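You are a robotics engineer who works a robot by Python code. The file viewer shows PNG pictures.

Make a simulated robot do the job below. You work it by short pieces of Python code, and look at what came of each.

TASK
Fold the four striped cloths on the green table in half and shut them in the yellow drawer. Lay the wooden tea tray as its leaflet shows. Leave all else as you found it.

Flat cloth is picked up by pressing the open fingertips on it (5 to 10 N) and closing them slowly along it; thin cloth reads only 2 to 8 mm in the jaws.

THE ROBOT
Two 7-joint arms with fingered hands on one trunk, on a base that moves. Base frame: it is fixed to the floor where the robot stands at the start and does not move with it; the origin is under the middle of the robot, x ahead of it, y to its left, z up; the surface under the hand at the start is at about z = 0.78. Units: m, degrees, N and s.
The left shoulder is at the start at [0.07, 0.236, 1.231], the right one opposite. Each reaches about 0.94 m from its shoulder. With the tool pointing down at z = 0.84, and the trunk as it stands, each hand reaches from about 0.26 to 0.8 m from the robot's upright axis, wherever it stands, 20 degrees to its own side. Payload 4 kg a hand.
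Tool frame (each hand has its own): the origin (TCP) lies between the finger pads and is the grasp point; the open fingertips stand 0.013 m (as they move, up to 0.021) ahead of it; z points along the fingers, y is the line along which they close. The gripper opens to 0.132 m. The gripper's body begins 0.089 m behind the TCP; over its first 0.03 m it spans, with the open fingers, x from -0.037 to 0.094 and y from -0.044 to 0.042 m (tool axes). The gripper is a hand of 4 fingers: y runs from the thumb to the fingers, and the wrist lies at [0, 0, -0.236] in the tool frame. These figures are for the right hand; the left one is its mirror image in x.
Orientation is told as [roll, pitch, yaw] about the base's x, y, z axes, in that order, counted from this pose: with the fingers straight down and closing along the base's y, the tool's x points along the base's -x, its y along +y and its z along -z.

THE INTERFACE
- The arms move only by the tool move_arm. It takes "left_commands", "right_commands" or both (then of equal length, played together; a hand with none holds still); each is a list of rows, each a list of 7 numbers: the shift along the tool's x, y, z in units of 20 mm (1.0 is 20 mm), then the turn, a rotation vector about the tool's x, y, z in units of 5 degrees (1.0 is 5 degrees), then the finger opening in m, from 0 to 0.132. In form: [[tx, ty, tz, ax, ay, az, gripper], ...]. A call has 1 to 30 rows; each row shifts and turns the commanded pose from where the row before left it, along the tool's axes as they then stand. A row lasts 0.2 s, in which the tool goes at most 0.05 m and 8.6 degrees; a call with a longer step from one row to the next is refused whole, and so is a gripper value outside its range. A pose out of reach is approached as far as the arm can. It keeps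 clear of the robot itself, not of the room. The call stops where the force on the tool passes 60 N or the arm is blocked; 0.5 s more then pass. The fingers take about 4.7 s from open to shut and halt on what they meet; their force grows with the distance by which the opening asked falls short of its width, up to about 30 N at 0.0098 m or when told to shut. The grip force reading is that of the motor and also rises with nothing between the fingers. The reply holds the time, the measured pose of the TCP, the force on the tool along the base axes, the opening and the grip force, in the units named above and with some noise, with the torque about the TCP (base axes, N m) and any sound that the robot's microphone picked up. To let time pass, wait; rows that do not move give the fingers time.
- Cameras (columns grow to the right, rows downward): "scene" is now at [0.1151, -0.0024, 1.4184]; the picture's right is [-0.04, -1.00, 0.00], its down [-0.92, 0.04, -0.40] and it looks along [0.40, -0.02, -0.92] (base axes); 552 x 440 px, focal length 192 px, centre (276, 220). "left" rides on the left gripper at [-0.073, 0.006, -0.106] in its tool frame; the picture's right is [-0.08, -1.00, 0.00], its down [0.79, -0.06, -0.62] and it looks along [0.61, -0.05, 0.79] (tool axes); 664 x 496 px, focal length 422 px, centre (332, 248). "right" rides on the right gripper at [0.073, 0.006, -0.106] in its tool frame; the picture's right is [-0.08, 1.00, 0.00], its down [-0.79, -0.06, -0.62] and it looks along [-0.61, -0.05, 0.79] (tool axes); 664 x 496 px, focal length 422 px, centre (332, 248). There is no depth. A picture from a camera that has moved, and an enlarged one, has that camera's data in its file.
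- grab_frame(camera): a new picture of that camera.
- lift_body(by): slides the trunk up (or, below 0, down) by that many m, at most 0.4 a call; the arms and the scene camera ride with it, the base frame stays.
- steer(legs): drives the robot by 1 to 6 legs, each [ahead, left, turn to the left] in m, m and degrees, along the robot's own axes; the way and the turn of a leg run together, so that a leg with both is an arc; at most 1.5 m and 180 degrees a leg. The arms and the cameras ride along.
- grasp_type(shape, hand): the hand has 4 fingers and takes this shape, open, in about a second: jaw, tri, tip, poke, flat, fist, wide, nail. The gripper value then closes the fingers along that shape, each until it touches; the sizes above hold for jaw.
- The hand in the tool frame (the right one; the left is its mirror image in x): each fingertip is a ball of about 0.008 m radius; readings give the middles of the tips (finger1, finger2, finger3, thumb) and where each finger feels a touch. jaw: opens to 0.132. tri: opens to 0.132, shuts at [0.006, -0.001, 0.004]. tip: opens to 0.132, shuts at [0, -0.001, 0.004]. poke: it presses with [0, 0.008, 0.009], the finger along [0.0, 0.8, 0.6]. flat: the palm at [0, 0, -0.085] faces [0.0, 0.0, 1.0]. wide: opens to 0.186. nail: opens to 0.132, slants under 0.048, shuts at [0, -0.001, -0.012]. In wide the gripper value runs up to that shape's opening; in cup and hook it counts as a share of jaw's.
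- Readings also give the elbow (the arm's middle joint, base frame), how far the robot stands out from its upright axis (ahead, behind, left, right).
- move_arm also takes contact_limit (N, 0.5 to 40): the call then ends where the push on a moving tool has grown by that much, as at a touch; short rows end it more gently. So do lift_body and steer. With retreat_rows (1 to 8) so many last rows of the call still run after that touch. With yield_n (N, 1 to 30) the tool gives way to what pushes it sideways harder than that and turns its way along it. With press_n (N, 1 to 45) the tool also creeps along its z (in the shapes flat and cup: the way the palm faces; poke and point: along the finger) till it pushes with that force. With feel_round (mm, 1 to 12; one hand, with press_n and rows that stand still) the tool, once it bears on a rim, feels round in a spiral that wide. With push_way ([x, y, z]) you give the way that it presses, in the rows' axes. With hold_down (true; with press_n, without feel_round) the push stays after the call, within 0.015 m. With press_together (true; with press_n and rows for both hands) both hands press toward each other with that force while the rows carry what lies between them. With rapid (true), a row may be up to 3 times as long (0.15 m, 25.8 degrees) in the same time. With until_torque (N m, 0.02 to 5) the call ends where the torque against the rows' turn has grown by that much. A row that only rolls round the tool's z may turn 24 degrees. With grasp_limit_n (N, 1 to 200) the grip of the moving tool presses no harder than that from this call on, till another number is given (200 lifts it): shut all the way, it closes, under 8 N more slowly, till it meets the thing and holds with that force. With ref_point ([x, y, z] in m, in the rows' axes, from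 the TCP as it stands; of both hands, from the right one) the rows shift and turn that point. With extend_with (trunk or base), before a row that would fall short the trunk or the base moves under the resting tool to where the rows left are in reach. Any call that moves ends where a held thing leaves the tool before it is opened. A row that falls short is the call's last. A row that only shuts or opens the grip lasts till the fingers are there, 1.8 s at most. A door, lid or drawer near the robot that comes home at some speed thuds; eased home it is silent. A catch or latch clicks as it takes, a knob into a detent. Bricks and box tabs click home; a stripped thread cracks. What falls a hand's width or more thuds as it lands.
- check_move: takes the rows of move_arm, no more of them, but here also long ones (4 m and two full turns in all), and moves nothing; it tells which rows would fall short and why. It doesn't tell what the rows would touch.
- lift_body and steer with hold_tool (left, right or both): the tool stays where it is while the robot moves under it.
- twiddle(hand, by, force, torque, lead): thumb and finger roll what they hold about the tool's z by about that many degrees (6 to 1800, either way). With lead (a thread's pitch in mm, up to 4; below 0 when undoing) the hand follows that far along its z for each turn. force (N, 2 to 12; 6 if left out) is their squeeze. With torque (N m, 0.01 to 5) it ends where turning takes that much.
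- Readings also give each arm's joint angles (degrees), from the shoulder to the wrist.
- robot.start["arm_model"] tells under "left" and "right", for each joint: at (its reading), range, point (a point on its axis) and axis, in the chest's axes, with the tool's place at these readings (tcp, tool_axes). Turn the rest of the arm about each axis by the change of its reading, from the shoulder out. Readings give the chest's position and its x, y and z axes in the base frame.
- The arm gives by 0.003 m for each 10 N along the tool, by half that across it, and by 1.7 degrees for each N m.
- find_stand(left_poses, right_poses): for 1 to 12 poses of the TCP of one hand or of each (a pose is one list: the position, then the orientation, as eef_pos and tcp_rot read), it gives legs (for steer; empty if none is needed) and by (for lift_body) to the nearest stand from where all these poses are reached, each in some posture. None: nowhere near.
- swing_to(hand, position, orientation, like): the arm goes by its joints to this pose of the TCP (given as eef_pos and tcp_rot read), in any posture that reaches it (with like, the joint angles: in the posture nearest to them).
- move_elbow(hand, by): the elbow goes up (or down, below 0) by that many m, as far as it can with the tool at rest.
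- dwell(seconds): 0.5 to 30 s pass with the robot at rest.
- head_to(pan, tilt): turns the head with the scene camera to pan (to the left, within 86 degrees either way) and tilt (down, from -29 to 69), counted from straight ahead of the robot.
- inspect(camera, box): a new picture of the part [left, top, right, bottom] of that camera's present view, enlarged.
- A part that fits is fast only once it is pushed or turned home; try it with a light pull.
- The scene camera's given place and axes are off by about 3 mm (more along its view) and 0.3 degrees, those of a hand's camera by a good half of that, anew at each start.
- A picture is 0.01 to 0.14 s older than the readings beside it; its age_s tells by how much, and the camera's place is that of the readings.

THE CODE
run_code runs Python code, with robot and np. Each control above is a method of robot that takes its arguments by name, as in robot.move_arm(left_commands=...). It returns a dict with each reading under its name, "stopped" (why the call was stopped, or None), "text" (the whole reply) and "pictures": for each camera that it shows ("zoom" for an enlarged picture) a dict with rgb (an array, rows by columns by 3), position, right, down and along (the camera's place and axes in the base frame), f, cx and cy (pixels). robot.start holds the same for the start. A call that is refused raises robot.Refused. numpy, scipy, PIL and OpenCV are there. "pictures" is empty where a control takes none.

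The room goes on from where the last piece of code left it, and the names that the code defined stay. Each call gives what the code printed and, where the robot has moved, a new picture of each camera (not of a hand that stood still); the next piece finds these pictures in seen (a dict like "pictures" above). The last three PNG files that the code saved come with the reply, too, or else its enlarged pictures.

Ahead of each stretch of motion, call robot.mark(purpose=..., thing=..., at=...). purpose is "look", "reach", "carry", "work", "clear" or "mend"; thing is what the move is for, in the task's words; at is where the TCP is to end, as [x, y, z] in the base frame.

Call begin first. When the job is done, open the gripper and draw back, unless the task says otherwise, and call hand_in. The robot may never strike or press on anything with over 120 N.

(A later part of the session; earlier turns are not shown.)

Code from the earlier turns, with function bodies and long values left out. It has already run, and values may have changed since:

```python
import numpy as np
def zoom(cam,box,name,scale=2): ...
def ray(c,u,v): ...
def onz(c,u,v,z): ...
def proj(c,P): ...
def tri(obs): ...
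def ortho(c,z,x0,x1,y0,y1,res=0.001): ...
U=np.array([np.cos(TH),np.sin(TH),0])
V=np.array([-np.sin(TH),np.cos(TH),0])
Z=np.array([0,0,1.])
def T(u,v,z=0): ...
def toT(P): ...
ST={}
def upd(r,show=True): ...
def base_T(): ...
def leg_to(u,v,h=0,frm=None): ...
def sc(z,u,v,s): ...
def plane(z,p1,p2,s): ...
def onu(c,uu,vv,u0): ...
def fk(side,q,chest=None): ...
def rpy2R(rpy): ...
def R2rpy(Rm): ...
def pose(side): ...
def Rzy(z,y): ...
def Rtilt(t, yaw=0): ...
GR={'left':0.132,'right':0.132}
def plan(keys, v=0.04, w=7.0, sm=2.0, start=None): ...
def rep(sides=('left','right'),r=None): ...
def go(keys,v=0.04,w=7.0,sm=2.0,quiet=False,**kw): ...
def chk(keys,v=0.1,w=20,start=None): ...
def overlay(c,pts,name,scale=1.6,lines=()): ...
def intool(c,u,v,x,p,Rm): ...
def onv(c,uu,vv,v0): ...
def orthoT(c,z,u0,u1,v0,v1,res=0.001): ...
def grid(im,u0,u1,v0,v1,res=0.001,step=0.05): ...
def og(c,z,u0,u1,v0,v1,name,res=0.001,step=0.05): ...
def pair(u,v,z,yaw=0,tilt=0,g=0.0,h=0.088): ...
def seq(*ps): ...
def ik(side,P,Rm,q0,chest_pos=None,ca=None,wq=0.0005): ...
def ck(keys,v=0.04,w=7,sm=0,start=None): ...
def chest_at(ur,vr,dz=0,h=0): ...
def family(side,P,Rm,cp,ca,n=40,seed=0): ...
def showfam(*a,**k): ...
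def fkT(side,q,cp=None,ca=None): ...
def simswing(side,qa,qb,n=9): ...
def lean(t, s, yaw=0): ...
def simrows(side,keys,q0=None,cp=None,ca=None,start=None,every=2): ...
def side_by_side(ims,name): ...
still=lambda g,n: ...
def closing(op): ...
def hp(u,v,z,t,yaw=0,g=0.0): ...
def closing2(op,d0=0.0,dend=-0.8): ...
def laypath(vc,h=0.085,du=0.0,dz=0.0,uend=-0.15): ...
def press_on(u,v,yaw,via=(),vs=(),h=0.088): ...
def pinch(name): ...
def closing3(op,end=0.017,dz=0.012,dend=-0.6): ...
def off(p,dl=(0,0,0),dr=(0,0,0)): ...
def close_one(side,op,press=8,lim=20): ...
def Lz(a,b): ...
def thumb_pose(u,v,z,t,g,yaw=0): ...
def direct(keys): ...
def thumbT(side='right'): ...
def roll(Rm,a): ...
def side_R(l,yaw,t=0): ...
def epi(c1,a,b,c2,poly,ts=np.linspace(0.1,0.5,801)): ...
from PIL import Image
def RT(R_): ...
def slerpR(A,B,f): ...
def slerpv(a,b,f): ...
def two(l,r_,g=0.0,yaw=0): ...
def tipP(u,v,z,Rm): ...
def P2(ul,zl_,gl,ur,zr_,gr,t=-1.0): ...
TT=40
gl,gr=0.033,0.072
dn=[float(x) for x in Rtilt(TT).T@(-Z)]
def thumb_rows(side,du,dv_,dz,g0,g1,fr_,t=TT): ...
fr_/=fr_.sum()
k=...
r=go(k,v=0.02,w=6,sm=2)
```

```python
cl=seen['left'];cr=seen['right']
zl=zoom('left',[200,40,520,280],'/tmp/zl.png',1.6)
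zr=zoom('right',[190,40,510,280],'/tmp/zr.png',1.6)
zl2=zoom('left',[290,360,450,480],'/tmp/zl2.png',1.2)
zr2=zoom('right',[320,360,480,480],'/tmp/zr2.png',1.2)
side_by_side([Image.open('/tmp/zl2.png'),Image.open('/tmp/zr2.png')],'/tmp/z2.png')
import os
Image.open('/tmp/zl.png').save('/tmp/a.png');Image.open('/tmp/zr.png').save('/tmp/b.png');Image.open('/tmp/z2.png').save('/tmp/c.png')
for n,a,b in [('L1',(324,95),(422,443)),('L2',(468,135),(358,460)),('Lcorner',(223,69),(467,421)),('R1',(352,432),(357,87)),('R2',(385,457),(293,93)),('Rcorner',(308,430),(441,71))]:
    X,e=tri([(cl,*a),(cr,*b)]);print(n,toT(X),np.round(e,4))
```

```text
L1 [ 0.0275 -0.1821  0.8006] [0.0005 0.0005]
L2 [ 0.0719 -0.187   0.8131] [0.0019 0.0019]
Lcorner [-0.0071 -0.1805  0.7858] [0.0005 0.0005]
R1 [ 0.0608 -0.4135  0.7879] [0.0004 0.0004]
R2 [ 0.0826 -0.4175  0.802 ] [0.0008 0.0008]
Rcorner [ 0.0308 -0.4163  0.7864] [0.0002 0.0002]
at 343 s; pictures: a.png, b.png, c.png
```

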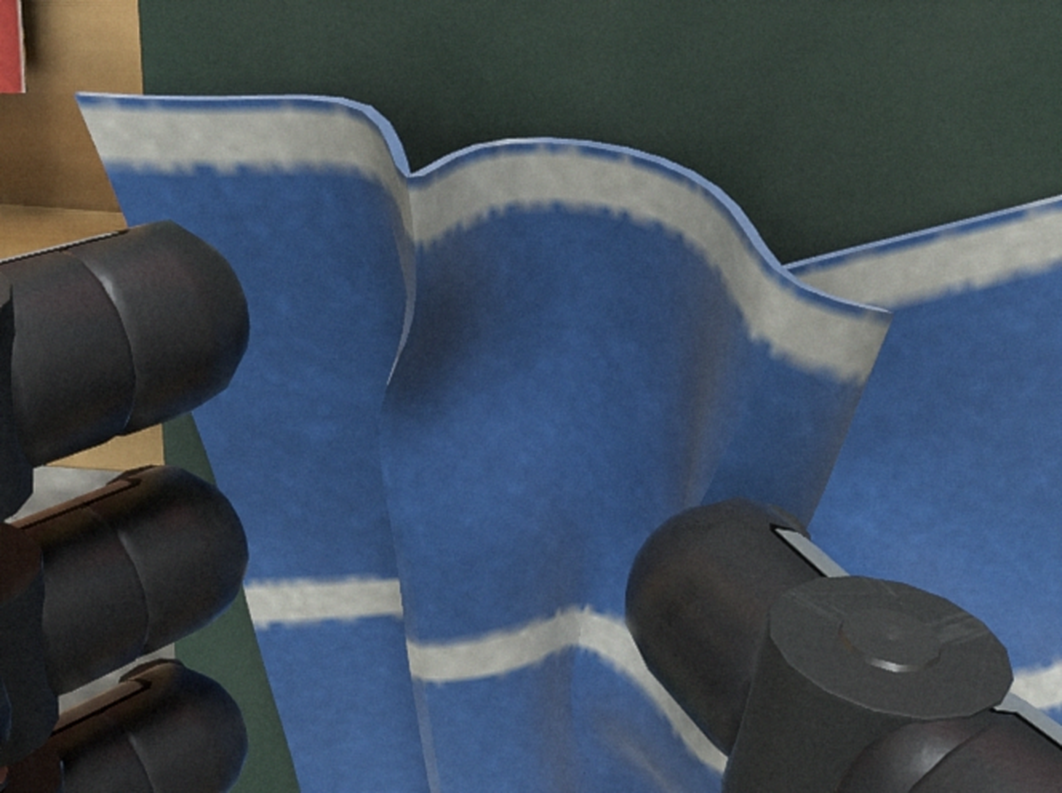

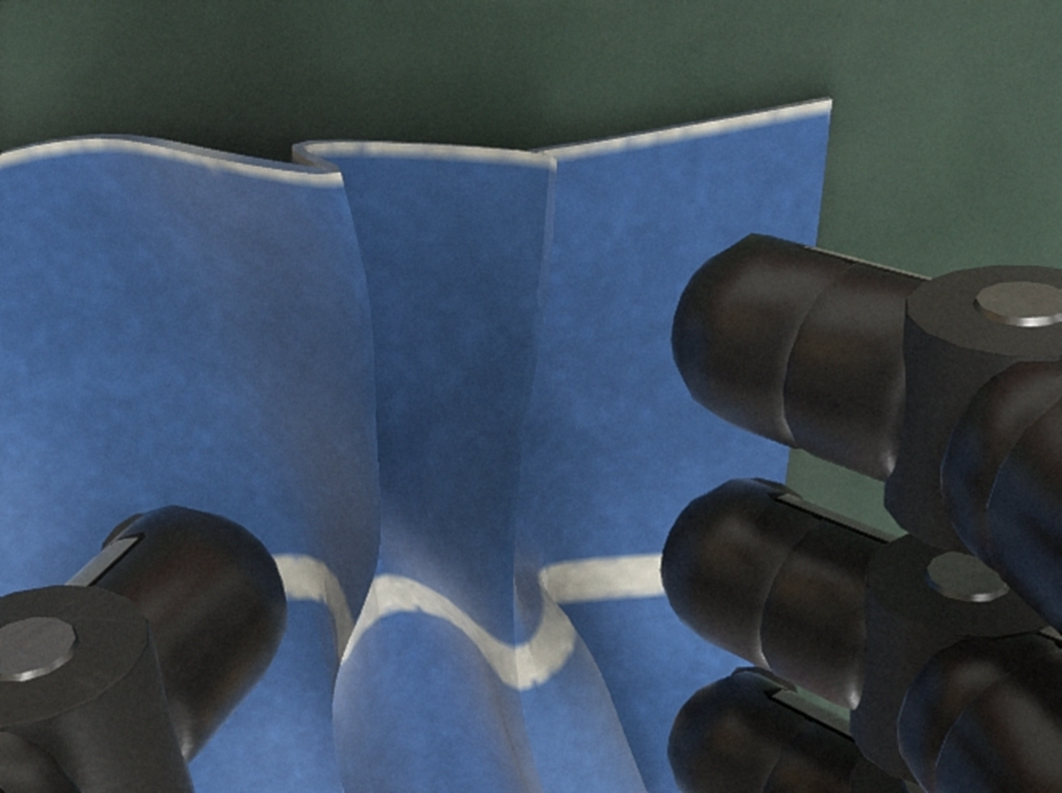

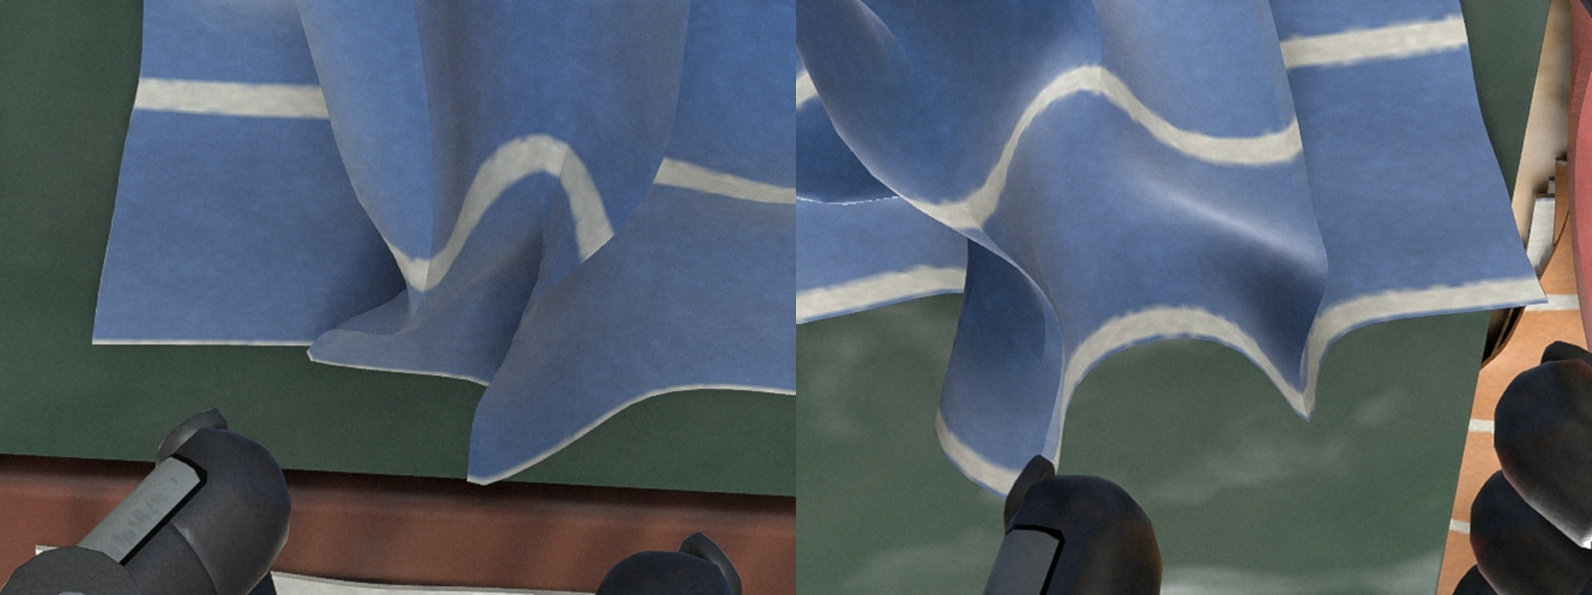

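```python
def finger_pose(u,v,z,t,g,yaw=0):
    Rm=Rtilt(t,yaw);return (T(u,v,z)-Rm@np.array([0,g/2+0.008,0.005]),Rm,g)
def fingerT(side):
    p,Rq_=pose(side);return toT(p+Rq_@np.array(ST[side+'_fingertips'][1]))
GD=0.075;TD=14
k={'left':[finger_pose(0.013,-0.209,0.825,10,GD),finger_pose(0.015,-0.209,0.805,TD,GD),finger_pose(0.019,-0.209,0.797,TD,GD)],
   'right':[finger_pose(0.049,-0.389,0.825,10,GD),finger_pose(0.05,-0.389,0.805,TD,GD),finger_pose(0.052,-0.389,0.797,TD,GD)]}
ck(k)
robot.mark(purpose='mend',thing='blue striped cloth',at=list(k['right'][-1][0]))
r=go(k,v=[0.004,0.008,0.005],w=3,sm=1)
dn=[float(x) for x in Rtilt(TD).T@(-Z)]
if not r['stopped']:
    r=upd(robot.move_arm(left_commands=still(GD,4),right_commands=still(GD,4),press_n=6,push_way=dn));rep(r=r)
print(fingerT('left'),fingerT('right'),thumbT('left'),thumbT('right'))
```

```text
3 ['every row is in reach']
  | left joints allow a turn about the tool's z of: [180.0, -190.0]
  | right joints allow a turn about the tool's z of: [200.0, -160.0]
left T [ 0.0613 -0.2085  0.8128] rpyT [-14.1   0.   90.2] F [ 0.   0.  -0.8] w 0.0732 gf 0.1 q [105.9, 14.3, -114.3, 95.5, -66.1, -0.7, -9.0] elb [-0.1153  0.0395  1.2139]
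right T [ 0.0943 -0.3897  0.813 ] rpyT [-14.1  -0.2  90. ] F [-0.5  0.  -0.2] w 0.0744 gf 0.1 q [105.2, 25.9, -115.0, 94.4, -65.3, -1.0, -21.9] elb [-0.1334 -0.6162  1.2041]
t 345.4 base [-0.5198 -0.2515 -0.1   ] chest z 1.1316
  | left joints allow a turn about the tool's z of: [180.0, -190.0]
  | right joints allow a turn about the tool's z of: [200.0, -160.0]
left T [ 0.061  -0.2091  0.8081] rpyT [-13.9   0.1  90.2] F [ 0.5 -0.2  5.7] w 0.0725 gf 0.1 q [105.3, 14.2, -114.5, 94.9, -65.7, -0.9, -9.4] elb [-0.1147  0.0385  1.21  ]
right T [ 0.0946 -0.3894  0.8084] rpyT [-14.   -0.1  90. ] F [-0.7 -1.4  6.6] w 0.0738 gf 0.1 q [104.5, 25.6, -115.1, 93.7, -64.9, -1.2, -22.3] elb [-0.1316 -0.6145  1.2009]
t 346.3 base [-0.5199 -0.2516 -0.1   ] chest z 1.1319
[ 0.0181 -0.2099  0.7924] [ 0.052  -0.3894  0.7924] [ 0.1068 -0.2083  0.8166] [ 0.1419 -0.389   0.8163]
at 346 s; pictures: scene, right, left
```

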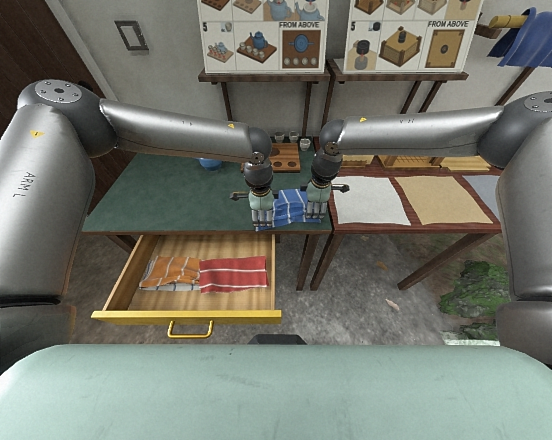

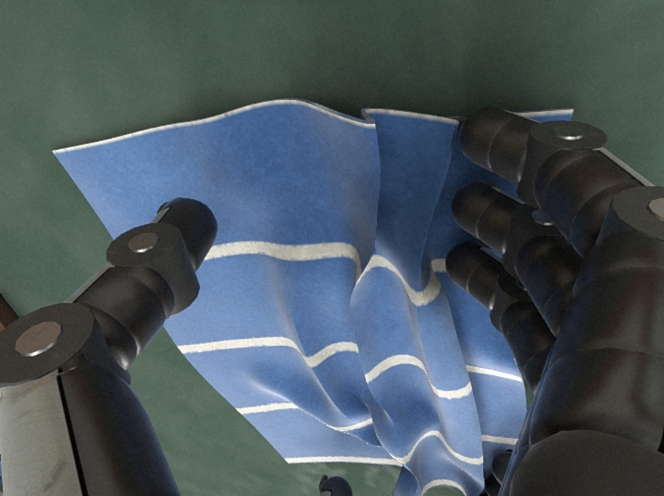

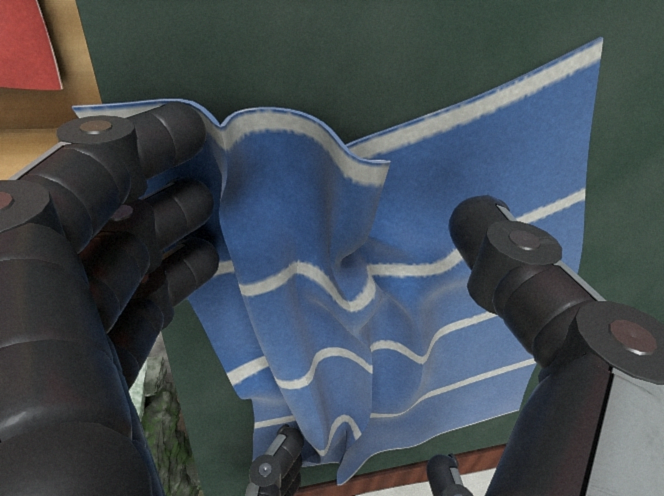

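```python
fr_=np.array([0.5,1,1,1,1,1,1,1,1,1,1,0.5]);fr_/=fr_.sum()
robot.mark(purpose='mend',thing='blue striped cloth',at=list(finger_pose(0.003,-0.389,0.792,TD,GD)[0]))
r=upd(robot.move_arm(left_commands=thumb_rows('left',-0.017,0,0,GD,GD,fr_,TD),right_commands=thumb_rows('right',-0.05,0.002,0,GD,GD,fr_,TD),press_n=6,push_way=dn));rep(r=r)
print(fingerT('left'),fingerT('right'))
zs=zoom('scene',[245,180,330,250],'/tmp/zs.png',2)
```

```text
| left joints allow a turn about the tool's z of: [180.0, -180.0]
  | right joints allow a turn about the tool's z of: [190.0, -170.0]
left T [ 0.0464 -0.2089  0.809 ] rpyT [-14.    0.   90.3] F [4.8 0.6 6. ] w 0.0756 gf 0.0 q [105.6, 14.9, -113.8, 98.5, -66.6, -2.1, -6.8] elb [-0.1163  0.0431  1.212 ]
right T [ 0.0468 -0.3871  0.8088] rpyT [-14.1  -0.2  89.9] F [ 3.1 -0.5  7. ] w 0.0769 gf 0.2 q [105.3, 29.1, -113.8, 105.1, -67.0, -5.0, -15.2] elb [-0.1403 -0.6329  1.203 ]
t 349.2 base [-0.52   -0.2516 -0.1   ] chest z 1.1316
[ 0.0026 -0.2087  0.794 ] [ 0.0036 -0.3872  0.7915]
at 349 s; pictures: scene, right, left, zs.png
```

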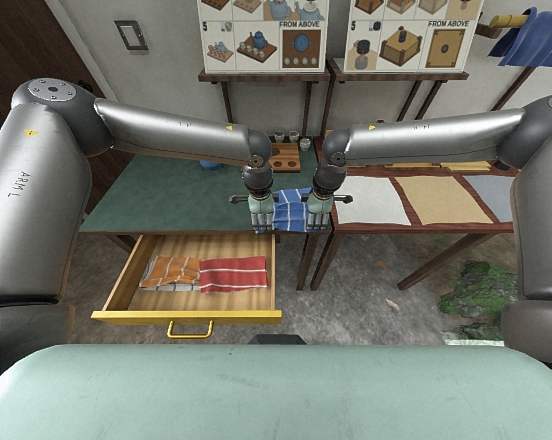

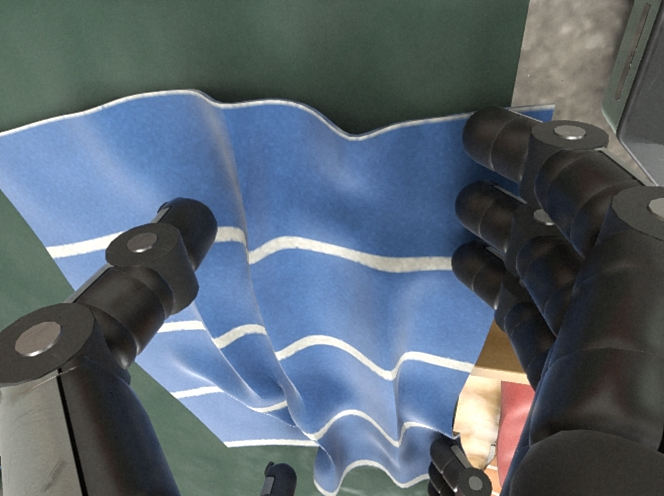

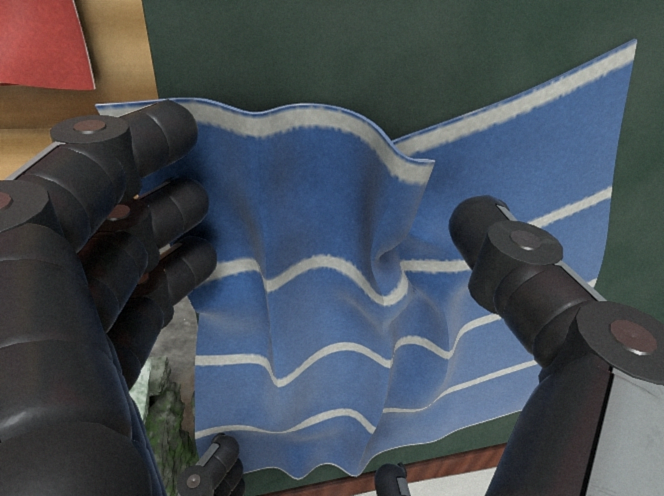

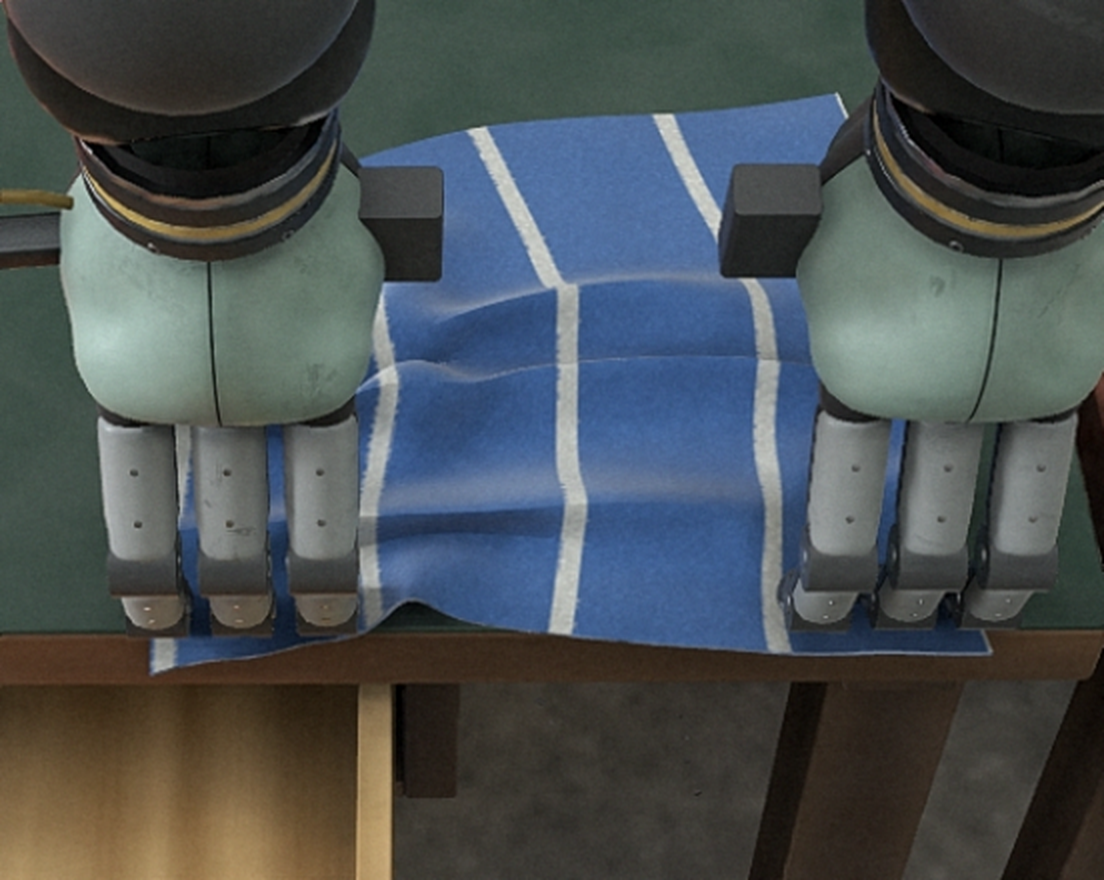

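```python
robot.mark(purpose='mend',thing='blue striped cloth',at=list(finger_pose(0.003,-0.389,0.792,TD,GD)[0]))
GR['left']=GR['right']=GD
k={'left':[finger_pose(0.003,-0.209,0.803,TD,GD),finger_pose(0.024,-0.208,0.808,TD,GD),finger_pose(0.025,-0.208,0.7965,TD,GD)],
   'right':[finger_pose(0.004,-0.387,0.802,TD,GD),finger_pose(0.021,-0.387,0.805,TD,GD),finger_pose(0.022,-0.387,0.7955,TD,GD)]}
r=go(k,v=[0.008,0.012,0.007],w=3,sm=1,quiet=True)
fr_=np.array([0,0,0,0.5,1,1,1,1,0.5]);fr_/=fr_.sum()
if not r['stopped']:
    r=upd(robot.move_arm(left_commands=thumb_rows('left',-0.024,0,0,GD,GD,fr_,TD),right_commands=thumb_rows('right',-0.020,0.0,0,GD,GD,fr_,TD),press_n=6,push_way=dn));rep(r=r)
print(fingerT('left'),fingerT('right'))
zs=zoom('scene',[245,180,330,250],'/tmp/zs.png',2)
```

```text
| left joints allow a turn about the tool's z of: [180.0, -180.0]
  | right joints allow a turn about the tool's z of: [190.0, -170.0]
left T [ 0.0451 -0.2078  0.8077] rpyT [-14.1   0.1  90.3] F [ 6.  -0.3  7.5] w 0.0725 gf 0.0 q [105.1, 15.4, -113.3, 99.0, -67.0, -2.8, -6.7] elb [-0.1155  0.046   1.209 ]
right T [ 0.0458 -0.3864  0.808 ] rpyT [-14.2  -0.3  89.9] F [4.9 0.4 7. ] w 0.0744 gf 0.0 q [104.8, 29.2, -113.2, 105.4, -67.4, -5.5, -15.0] elb [-0.1408 -0.6339  1.2009]
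t 353.2 base [-0.5198 -0.2515 -0.1   ] chest z 1.1316
[ 0.0036 -0.2083  0.7927] [ 0.003  -0.3863  0.7926]
at 353 s; pictures: scene, left, zs.png
```

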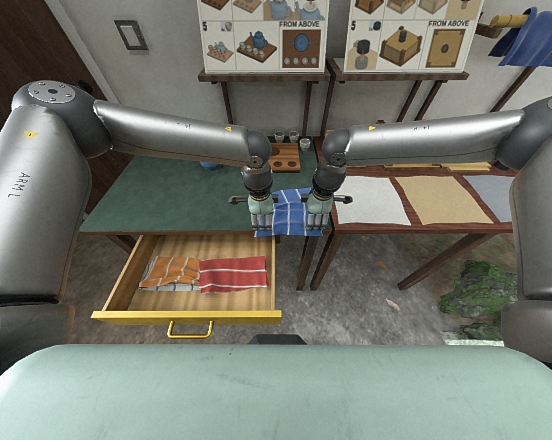

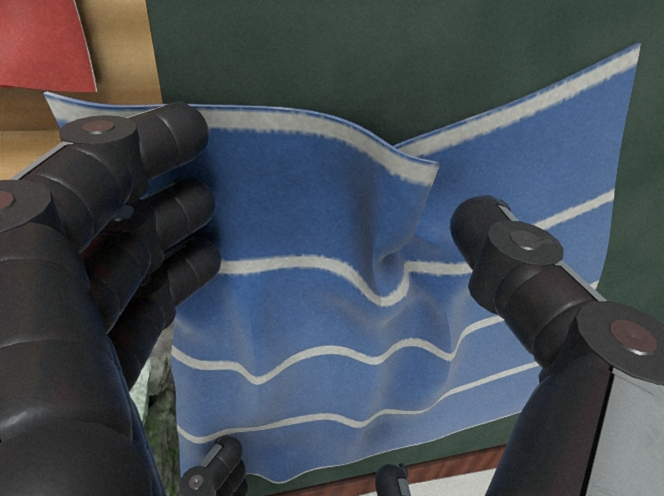

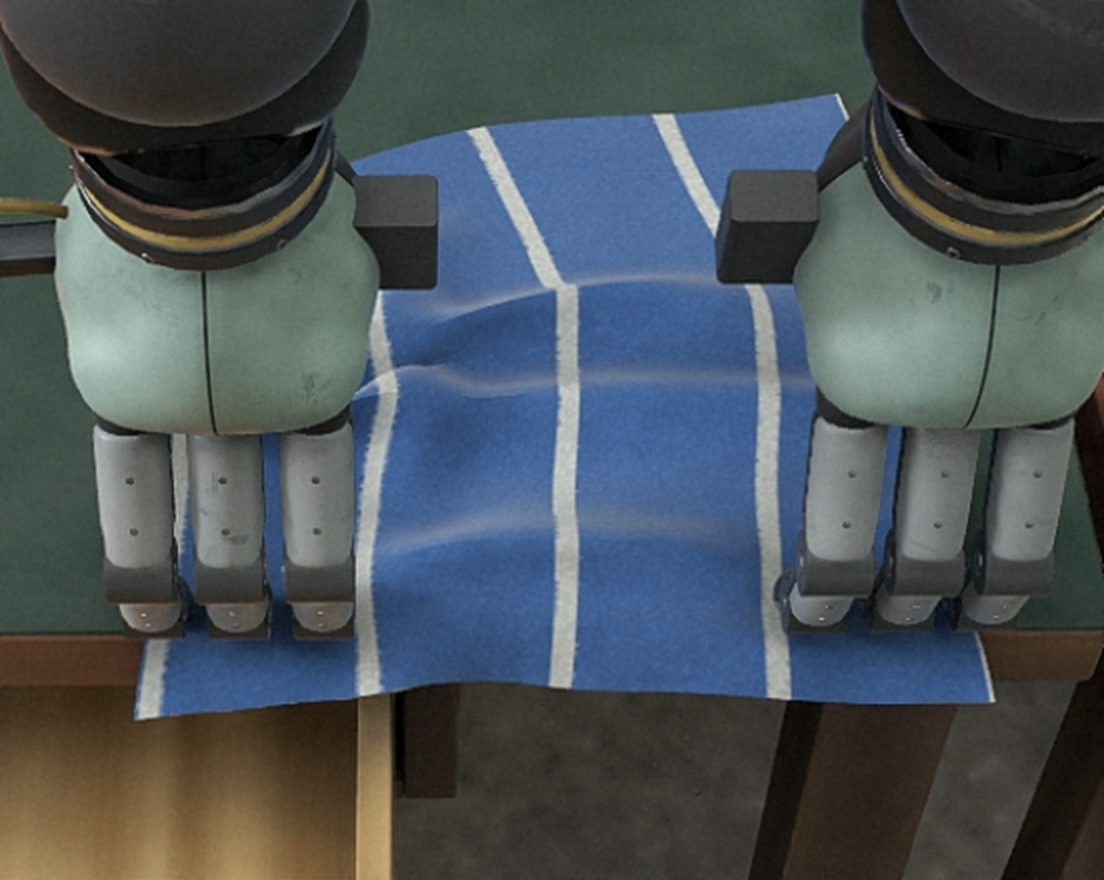

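```python
cl=seen['left'];cr=robot.grab_frame(camera='right')['pictures']['right']
Image.fromarray(cr['rgb']).save('/tmp/cr.png')
X,e=tri([(cl,43,92),sc(zs,135,719,2)]);print(toT(X),e)
print(toT(onz(cl,43,92,0.784)),toT(onz(cl,43,92,0.775)),toT(onz(*sc(zs,135,719,2),0.78)),toT(onz(*sc(zs,995,703,2),0.78)),toT(onz(*sc(zs,460,682,2),0.785)))
```

```text
[-0.0316 -0.1789  0.7785] [0.0006697324114663843, 0.0006697324114663158]
[-0.03   -0.1765  0.784 ] [-0.033  -0.1795  0.775 ] [-0.0322 -0.1797  0.78  ] [-0.0272 -0.4155  0.78  ] [-0.0235 -0.2686  0.785 ]
at 353 s; pictures: cr.png
```

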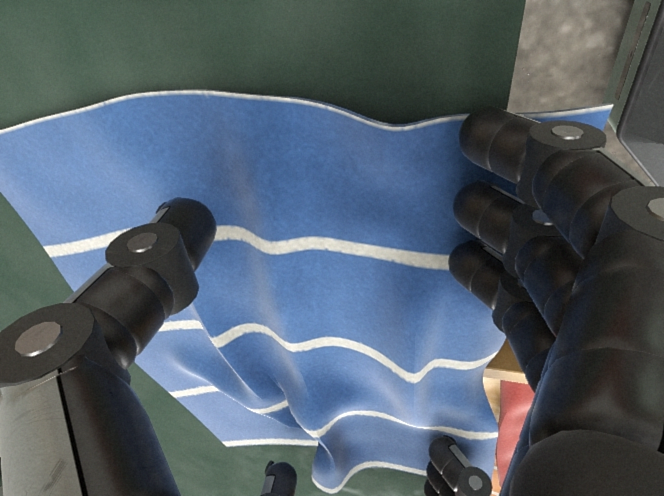

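```python
wp=[(0.0,0.807,16,0.07),(-0.04,0.804,28,0.058),(-0.054,0.776,40,0.048),(-0.042,0.754,45,0.046),(-0.024,0.759,48,0.034)]
k={'left':[finger_pose(u,v,z,t,g) for (u,z,t,g),v in zip(wp,[-0.208,-0.205,-0.203,-0.202,-0.202])],
   'right':[finger_pose(u,v,z,t,g) for (u,z,t,g),v in zip(wp,[-0.387,-0.39,-0.392,-0.393,-0.393])]}
ck(k)
robot.mark(purpose='reach',thing='blue striped cloth',at=list(k['right'][-1][0]))
r=go(k,v=0.014,w=5,sm=1.5)
print(fingerT('left'),fingerT('right'),thumbT('left'),thumbT('right'))
```

```text
5 ['every row is in reach']
  | left joints allow a turn about the tool's z of: [130.0, -130.0]
  | right joints allow a turn about the tool's z of: [150.0, -210.0]
left T [-0.0135 -0.2021  0.7781] rpyT [-47.7   0.1  89.4] F [1.9 0.5 0.6] w 0.0325 gf 6.4 q [106.1, -3.7, -132.4, 124.0, -75.8, -48.3, 43.4] elb [-0.1127 -0.0643  1.2061]
right T [-0.0134 -0.3942  0.7776] rpyT [-48.    0.4  90.1] F [-0.3  1.1 -0.5] w 0.0344 gf 0.1 q [100.6, 19.2, -130.3, 131.1, -75.7, -60.5, 27.2] elb [-0.1167 -0.5814  1.1729]
t 356.5 base [-0.52   -0.2516 -0.1   ] chest z 1.1307
[-0.0256 -0.202   0.7579] [-0.0262 -0.3945  0.7562] [ 0.003  -0.202   0.7935] [ 0.0056 -0.3944  0.7944]
at 357 s; pictures: scene, right, left
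```

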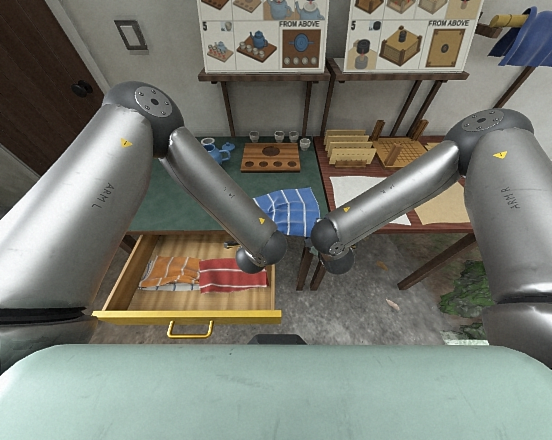

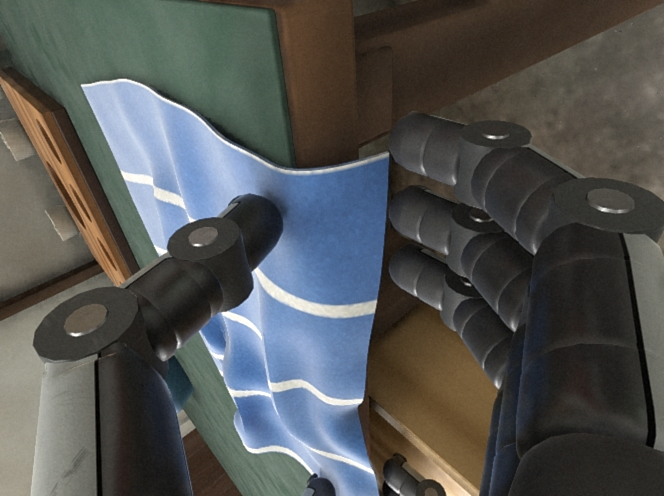

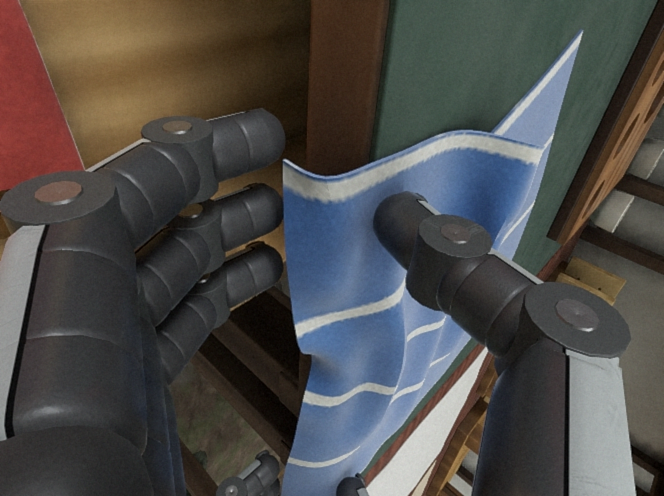

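```python
cl=seen['left'];cr=seen['right']
def onV(c,a,b,v):
    p,d=ray(c,a,b);return toT(p+d*(v-toT(p)[1])/(d@V))
for a,b in [(283,160),(320,176),(370,165),(420,143)]: print('L',onV(cl,a,b,-0.180))
print('L stripe',onV(cl,294,331,-0.24))
for a,b in [(388,153),(340,168),(290,168),(250,155)]: print('R',onV(cr,a,b,-0.415))
print('R stripe',onV(cr,374,308,-0.357))
zl=zoom('left',[200,90,460,300],'/tmp/zl.png',1.5)
zr=zoom('right',[210,90,470,300],'/tmp/zr.png',1.5)
```

```text
L [-0.0263 -0.18    0.7699]
L [-0.025  -0.18    0.7823]
L [-0.0102 -0.18    0.7869]
L [ 0.013  -0.18    0.7879]
L stripe [-0.0289 -0.24    0.7783]
R [-0.0225 -0.415   0.7635]
R [-0.0187 -0.415   0.7783]
R [-0.0082 -0.415   0.7872]
R [ 0.0075 -0.415   0.7898]
R stripe [-0.0218 -0.357   0.7692]
at 357 s; pictures: zl.png, zr.png
```

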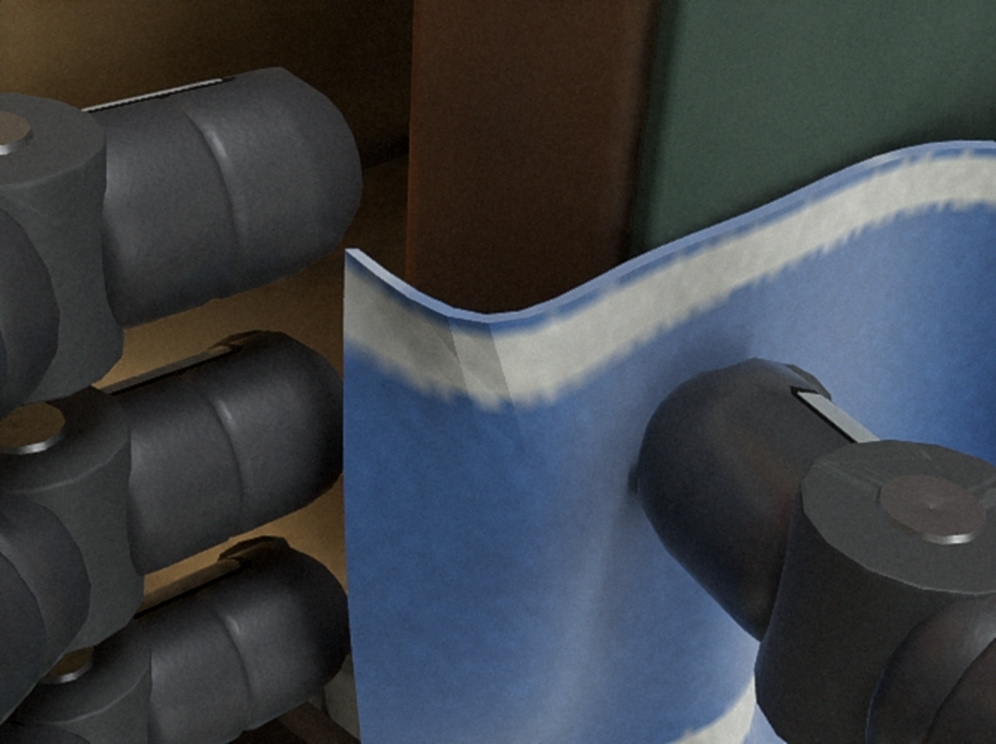

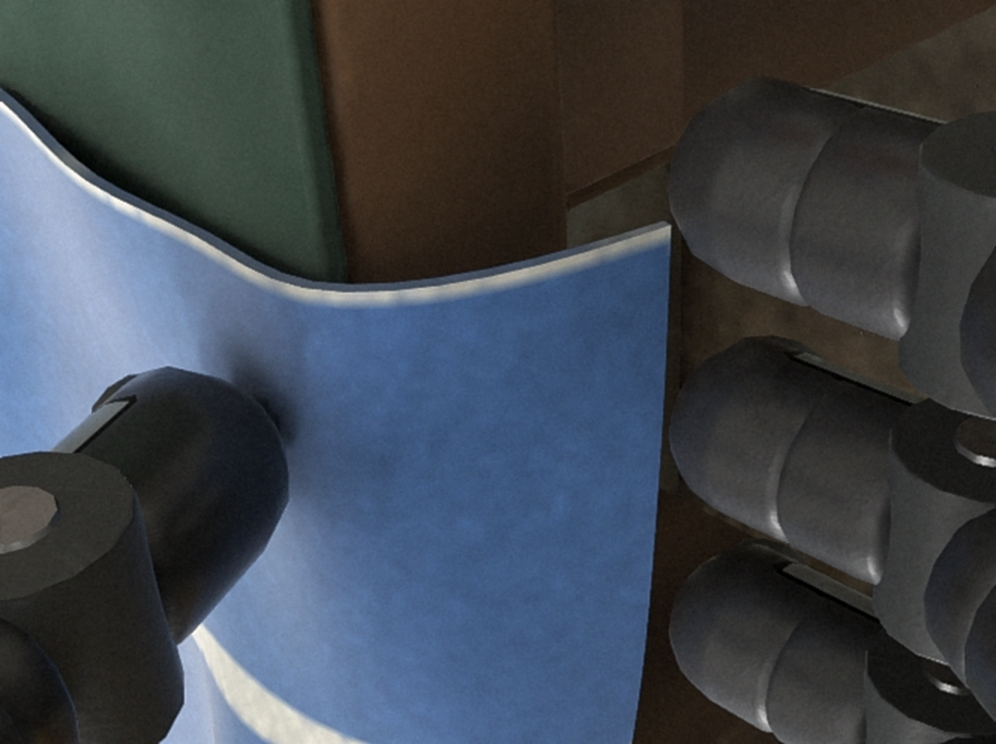

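```python
def fp2(u,z,g,dv=0.0,t=48): return {'left':finger_pose(u,-0.202-dv,z,t,g),'right':finger_pose(u-0.0012,-0.3935+dv,z-0.0005,t,g)}
ks=seq(fp2(-0.023,0.755,0.039),fp2(-0.018,0.7525,0.043),fp2(-0.0125,0.7525,0.043),fp2(-0.011,0.754,0.041),
       fp2(-0.011,0.758,0.036),fp2(-0.011,0.762,0.030,0.001),fp2(-0.011,0.766,0.024,0.001),fp2(-0.0115,0.77,0.018,0.002),fp2(-0.012,0.774,0.013,0.003),fp2(-0.013,0.778,0.008,0.004),fp2(-0.014,0.7815,0.0,0.005))
cmd=direct(ks)
for s in cmd: cmd[s]+=still(0.0,3)
robot.mark(purpose='reach',thing='blue striped cloth',at=list(ks['right'][-1][0]))
r=upd(robot.move_arm(**cmd,grasp_limit_n=12));rep(r=r);GR['left']=GR['right']=0.0
print(ST['left_fingertips'],ST['right_fingertips'])
zl=zoom('left',[200,90,460,300],'/tmp/zl.png',1.5)
zr=zoom('right',[210,90,470,300],'/tmp/zr.png',1.5)
```

```text
| left joints allow a turn about the tool's z of: [130.0, -130.0]
  | right joints allow a turn about the tool's z of: [150.0, -210.0]
left T [-0.0129 -0.2069  0.7903] rpyT [-48.   -0.4  90.2] F [ 0.7  0.5 -1.2] w 0.0 gf 5.3 q [108.6, -5.9, -132.0, 124.2, -76.1, -45.1, 45.8] elb [-0.1176 -0.0774  1.2211]
right T [-0.0132 -0.3886  0.7908] rpyT [-47.9  -0.2  90.1] F [-0.4  0.5 -0.8] w 0.0 gf 10.3 q [102.0, 18.9, -128.8, 132.1, -77.3, -58.7, 28.8] elb [-0.1171 -0.5792  1.1821]
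t 359.9 base [-0.5199 -0.2516 -0.1   ] chest z 1.1315
[[-0.0231, 0.0017, 0.005], [0.0004, 0.007, 0.0073], [0.0231, 0.0023, 0.0046], [0.0006, -0.0089, 0.0047]] [[0.0232, 0.0012, 0.0059], [0.0, 0.0068, 0.0067], [-0.0236, 0.0004, 0.0064], [0.0003, -0.0121, 0.005]]
at 360 s; pictures: scene, right, left, zl.png, zr.png
```

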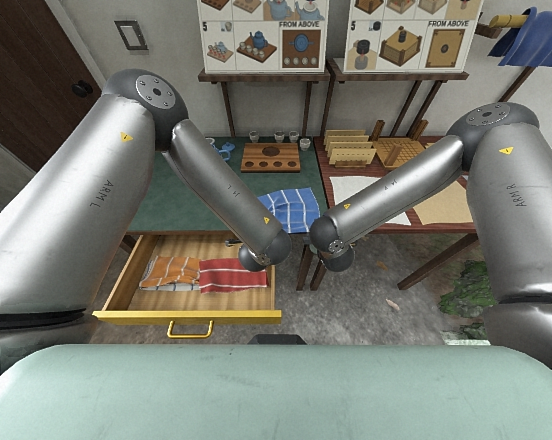

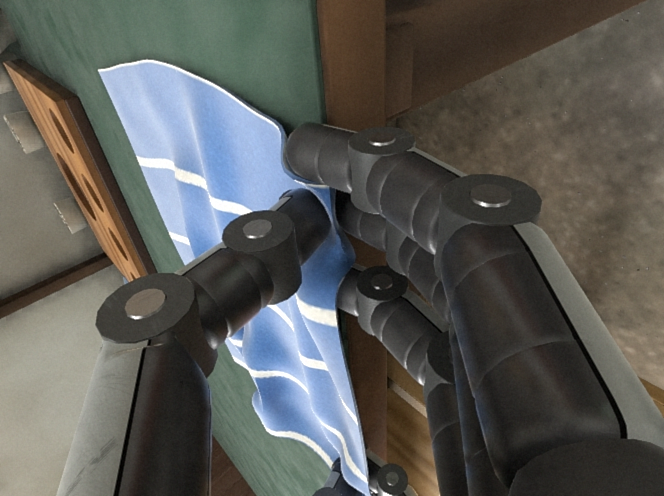

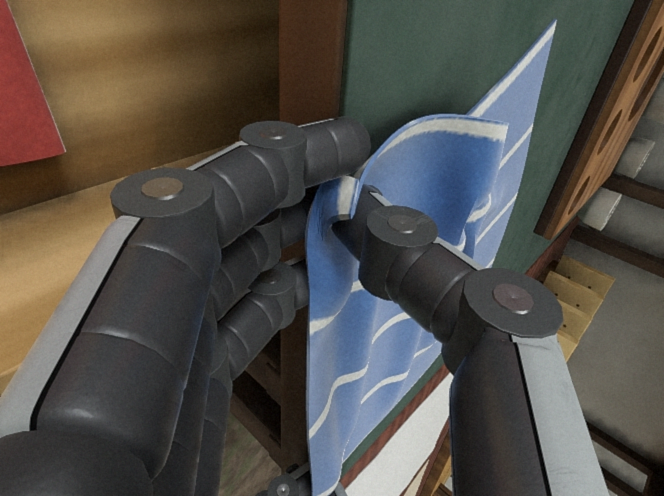

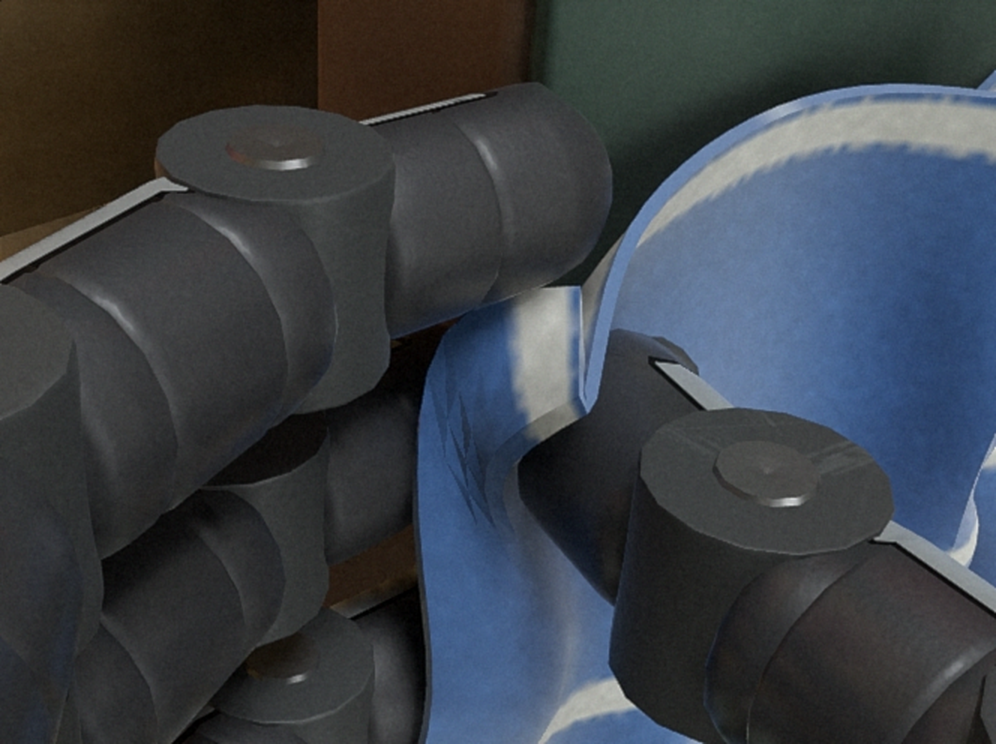

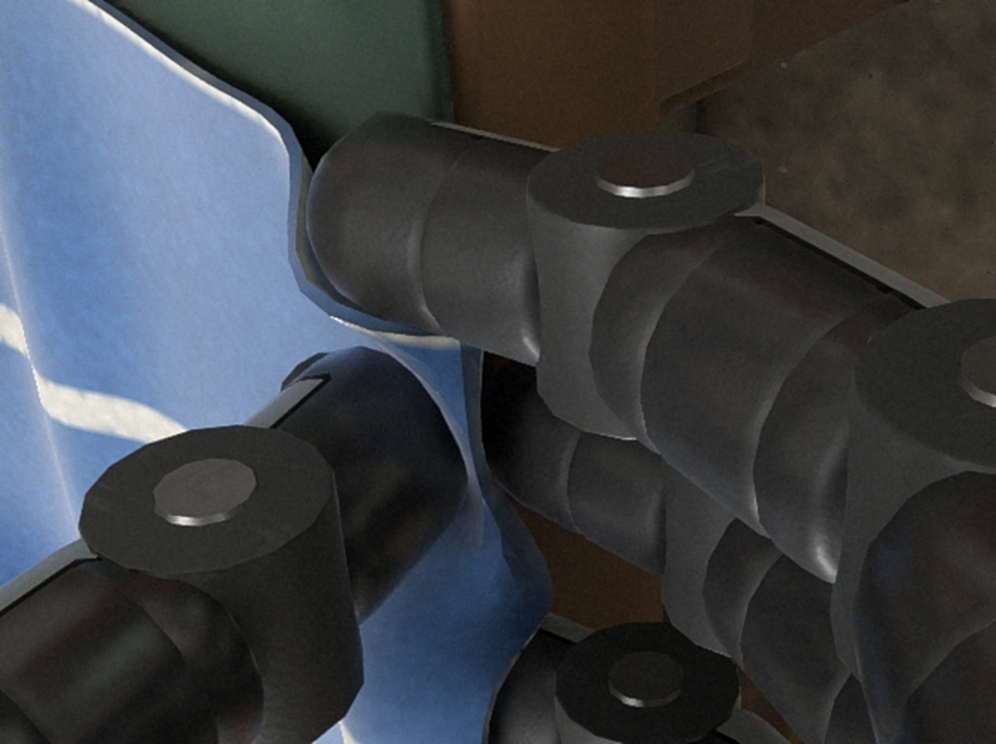

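```python
H=0.0895;VC=-0.094
kc=seq(pair(-0.015,-0.2977,0.82,0,44,0.0,0.09),pair(-0.02,-0.297,0.91,0,28,0.0,H),pair(-0.04,-0.28,1.0,0,12,0.0,H),pair(-0.09,-0.19,1.03,0,4,0.0,H),pair(-0.15,-0.11,1.0,0,0,0.0,H),pair(-0.17,VC,0.94,0,-1,0.0,H))
drape=[pair(-0.172,VC,0.91,0,-1,0.0,H),pair(-0.15,VC,0.885,0,3,0.0,H),pair(-0.10,VC,0.835,0,13,0.0,H),pair(-0.048,VC,0.782,0,24,0.0,H),pair(-0.08,VC,0.755,0,24,0.0,H),pair(-0.15,VC,0.70,0,16,0.0,H),pair(-0.18,VC,0.70,0,0,0.0,H)]
ck(kc)
kk={s:kc[s]+seq(*drape)[s] for s in kc};ck(kk,v=0.06,w=10)
for s in kk: print(s);simrows(s,kk[s],every=3)
```

```text
13 ['every row is in reach']
16 ['every row is in reach']
left
   [-0.0155 -0.2077  0.8285] [ 114.    3. -126.  127.  -71.  -36.   34.] 0.0
   [-0.0269 -0.2016  0.9412] [ 127.   18. -111.  122.  -69.    3.   12.] 0.0
   [-0.0652 -0.1451  1.0151] [ 135.   29. -108.  119.  -75.   29.   -1.] 0.0
   [-0.1257 -0.0529  1.0121] [ 140.   45. -110.  130.  -81.   35.   -8.] 0.0
   [-0.1705 -0.0045  0.9322] [ 135.   57. -116.  141.  -80.   25.   -9.] 0.0
   [-0.1077 -0.0045  0.8427] [ 121.   55. -123.  138.  -70.   -5.  -11.] 0.0
   [-0.071  -0.0045  0.7626] [ 107.   55. -130.  135.  -57.  -33.  -18.] 0.0
   [-0.1548 -0.0045  0.7   ] [  99.   54. -134.  136.  -55.  -34.  -17.] 0.0
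   [-0.18   -0.0045  0.7   ] [ 101.   51. -132.  132.  -60.  -16.  -16.] 0.0
right
   [-0.0155 -0.3876  0.829 ] [ 108.   25. -122.  134.  -74.  -45.   19.] 0.0
   [-0.027  -0.3805  0.9416] [ 123.   33. -107.  128.  -75.    0.    3.] 0.0
   [-0.0654 -0.3238  1.0152] [ 128.   24. -100.  115.  -81.   27.    1.] 0.0
   [-0.1259 -0.2316  1.012 ] [127.  10. -94. 110. -80.  33.  12.] 0.0
   [-0.1705 -0.1835  0.9319] [118.   2. -95. 113. -74.  25.  23.] 0.0
   [-0.1076 -0.1835  0.8426] [ 113.   -3. -107.  111.  -70.    4.   23.] 0.0
   [-0.0711 -0.1835  0.7625] [ 106.  -10. -119.  108.  -66.  -16.   26.] 0.0
   [-0.1548 -0.1835  0.7   ] [  98.  -12. -120.  110.  -64.  -15.   29.] 0.0
   [-0.18   -0.1835  0.7   ] [  96.   -7. -118.  107.  -61.   -2.   22.] 0.0
at 360 s; pictures: scene
```

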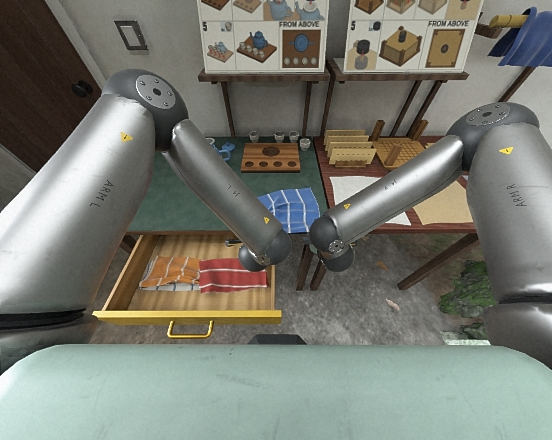

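```python
robot.mark(purpose='carry',thing='blue striped cloth',at=list(kc['right'][-1][0]))
r=go(kc,v=[0.012,0.025,0.028,0.028,0.025,0.02],w=5,sm=2)
print(ST['left_fingertips'],ST['right_fingertips'])
zs=zoom('scene',[130,200,300,330],'/tmp/zs.png',1.8)
```

```text
| left joints allow a turn about the tool's z of: [160.0, -180.0]
  | right joints allow a turn about the tool's z of: [150.0, -210.0]
left T [-0.1714 -0.0042  0.9384] rpyT [ 0.6  0.4 90. ] F [-0.1 -0.4 -0.7] w 0.0 gf 12.3 q [144.5, 54.5, -125.5, 142.6, -73.3, 27.1, -7.5] elb [-0.3055  0.2493  1.3029]
right T [-0.17   -0.1822  0.9395] rpyT [ 1.   0.2 90. ] F [-0.5 -0.  -0.3] w 0.0 gf 11.8 q [127.1, 1.0, -101.3, 114.5, -63.7, 30.0, 26.7] elb [-0.169  -0.4648  1.338 ]
t 366.2 base [-0.5198 -0.2515 -0.1   ] chest z 1.1326
[[-0.0234, -0.0043, 0.0028], [0.0003, 0.0088, 0.0082], [0.0225, -0.0039, 0.0031], [0.0003, -0.0062, 0.0036]] [[0.0235, -0.0051, 0.0028], [-0.0001, 0.01, 0.0079], [-0.0232, -0.0045, 0.0029], [0.0003, -0.007, 0.0039]]
at 366 s; pictures: scene, right, left, zs.png
```

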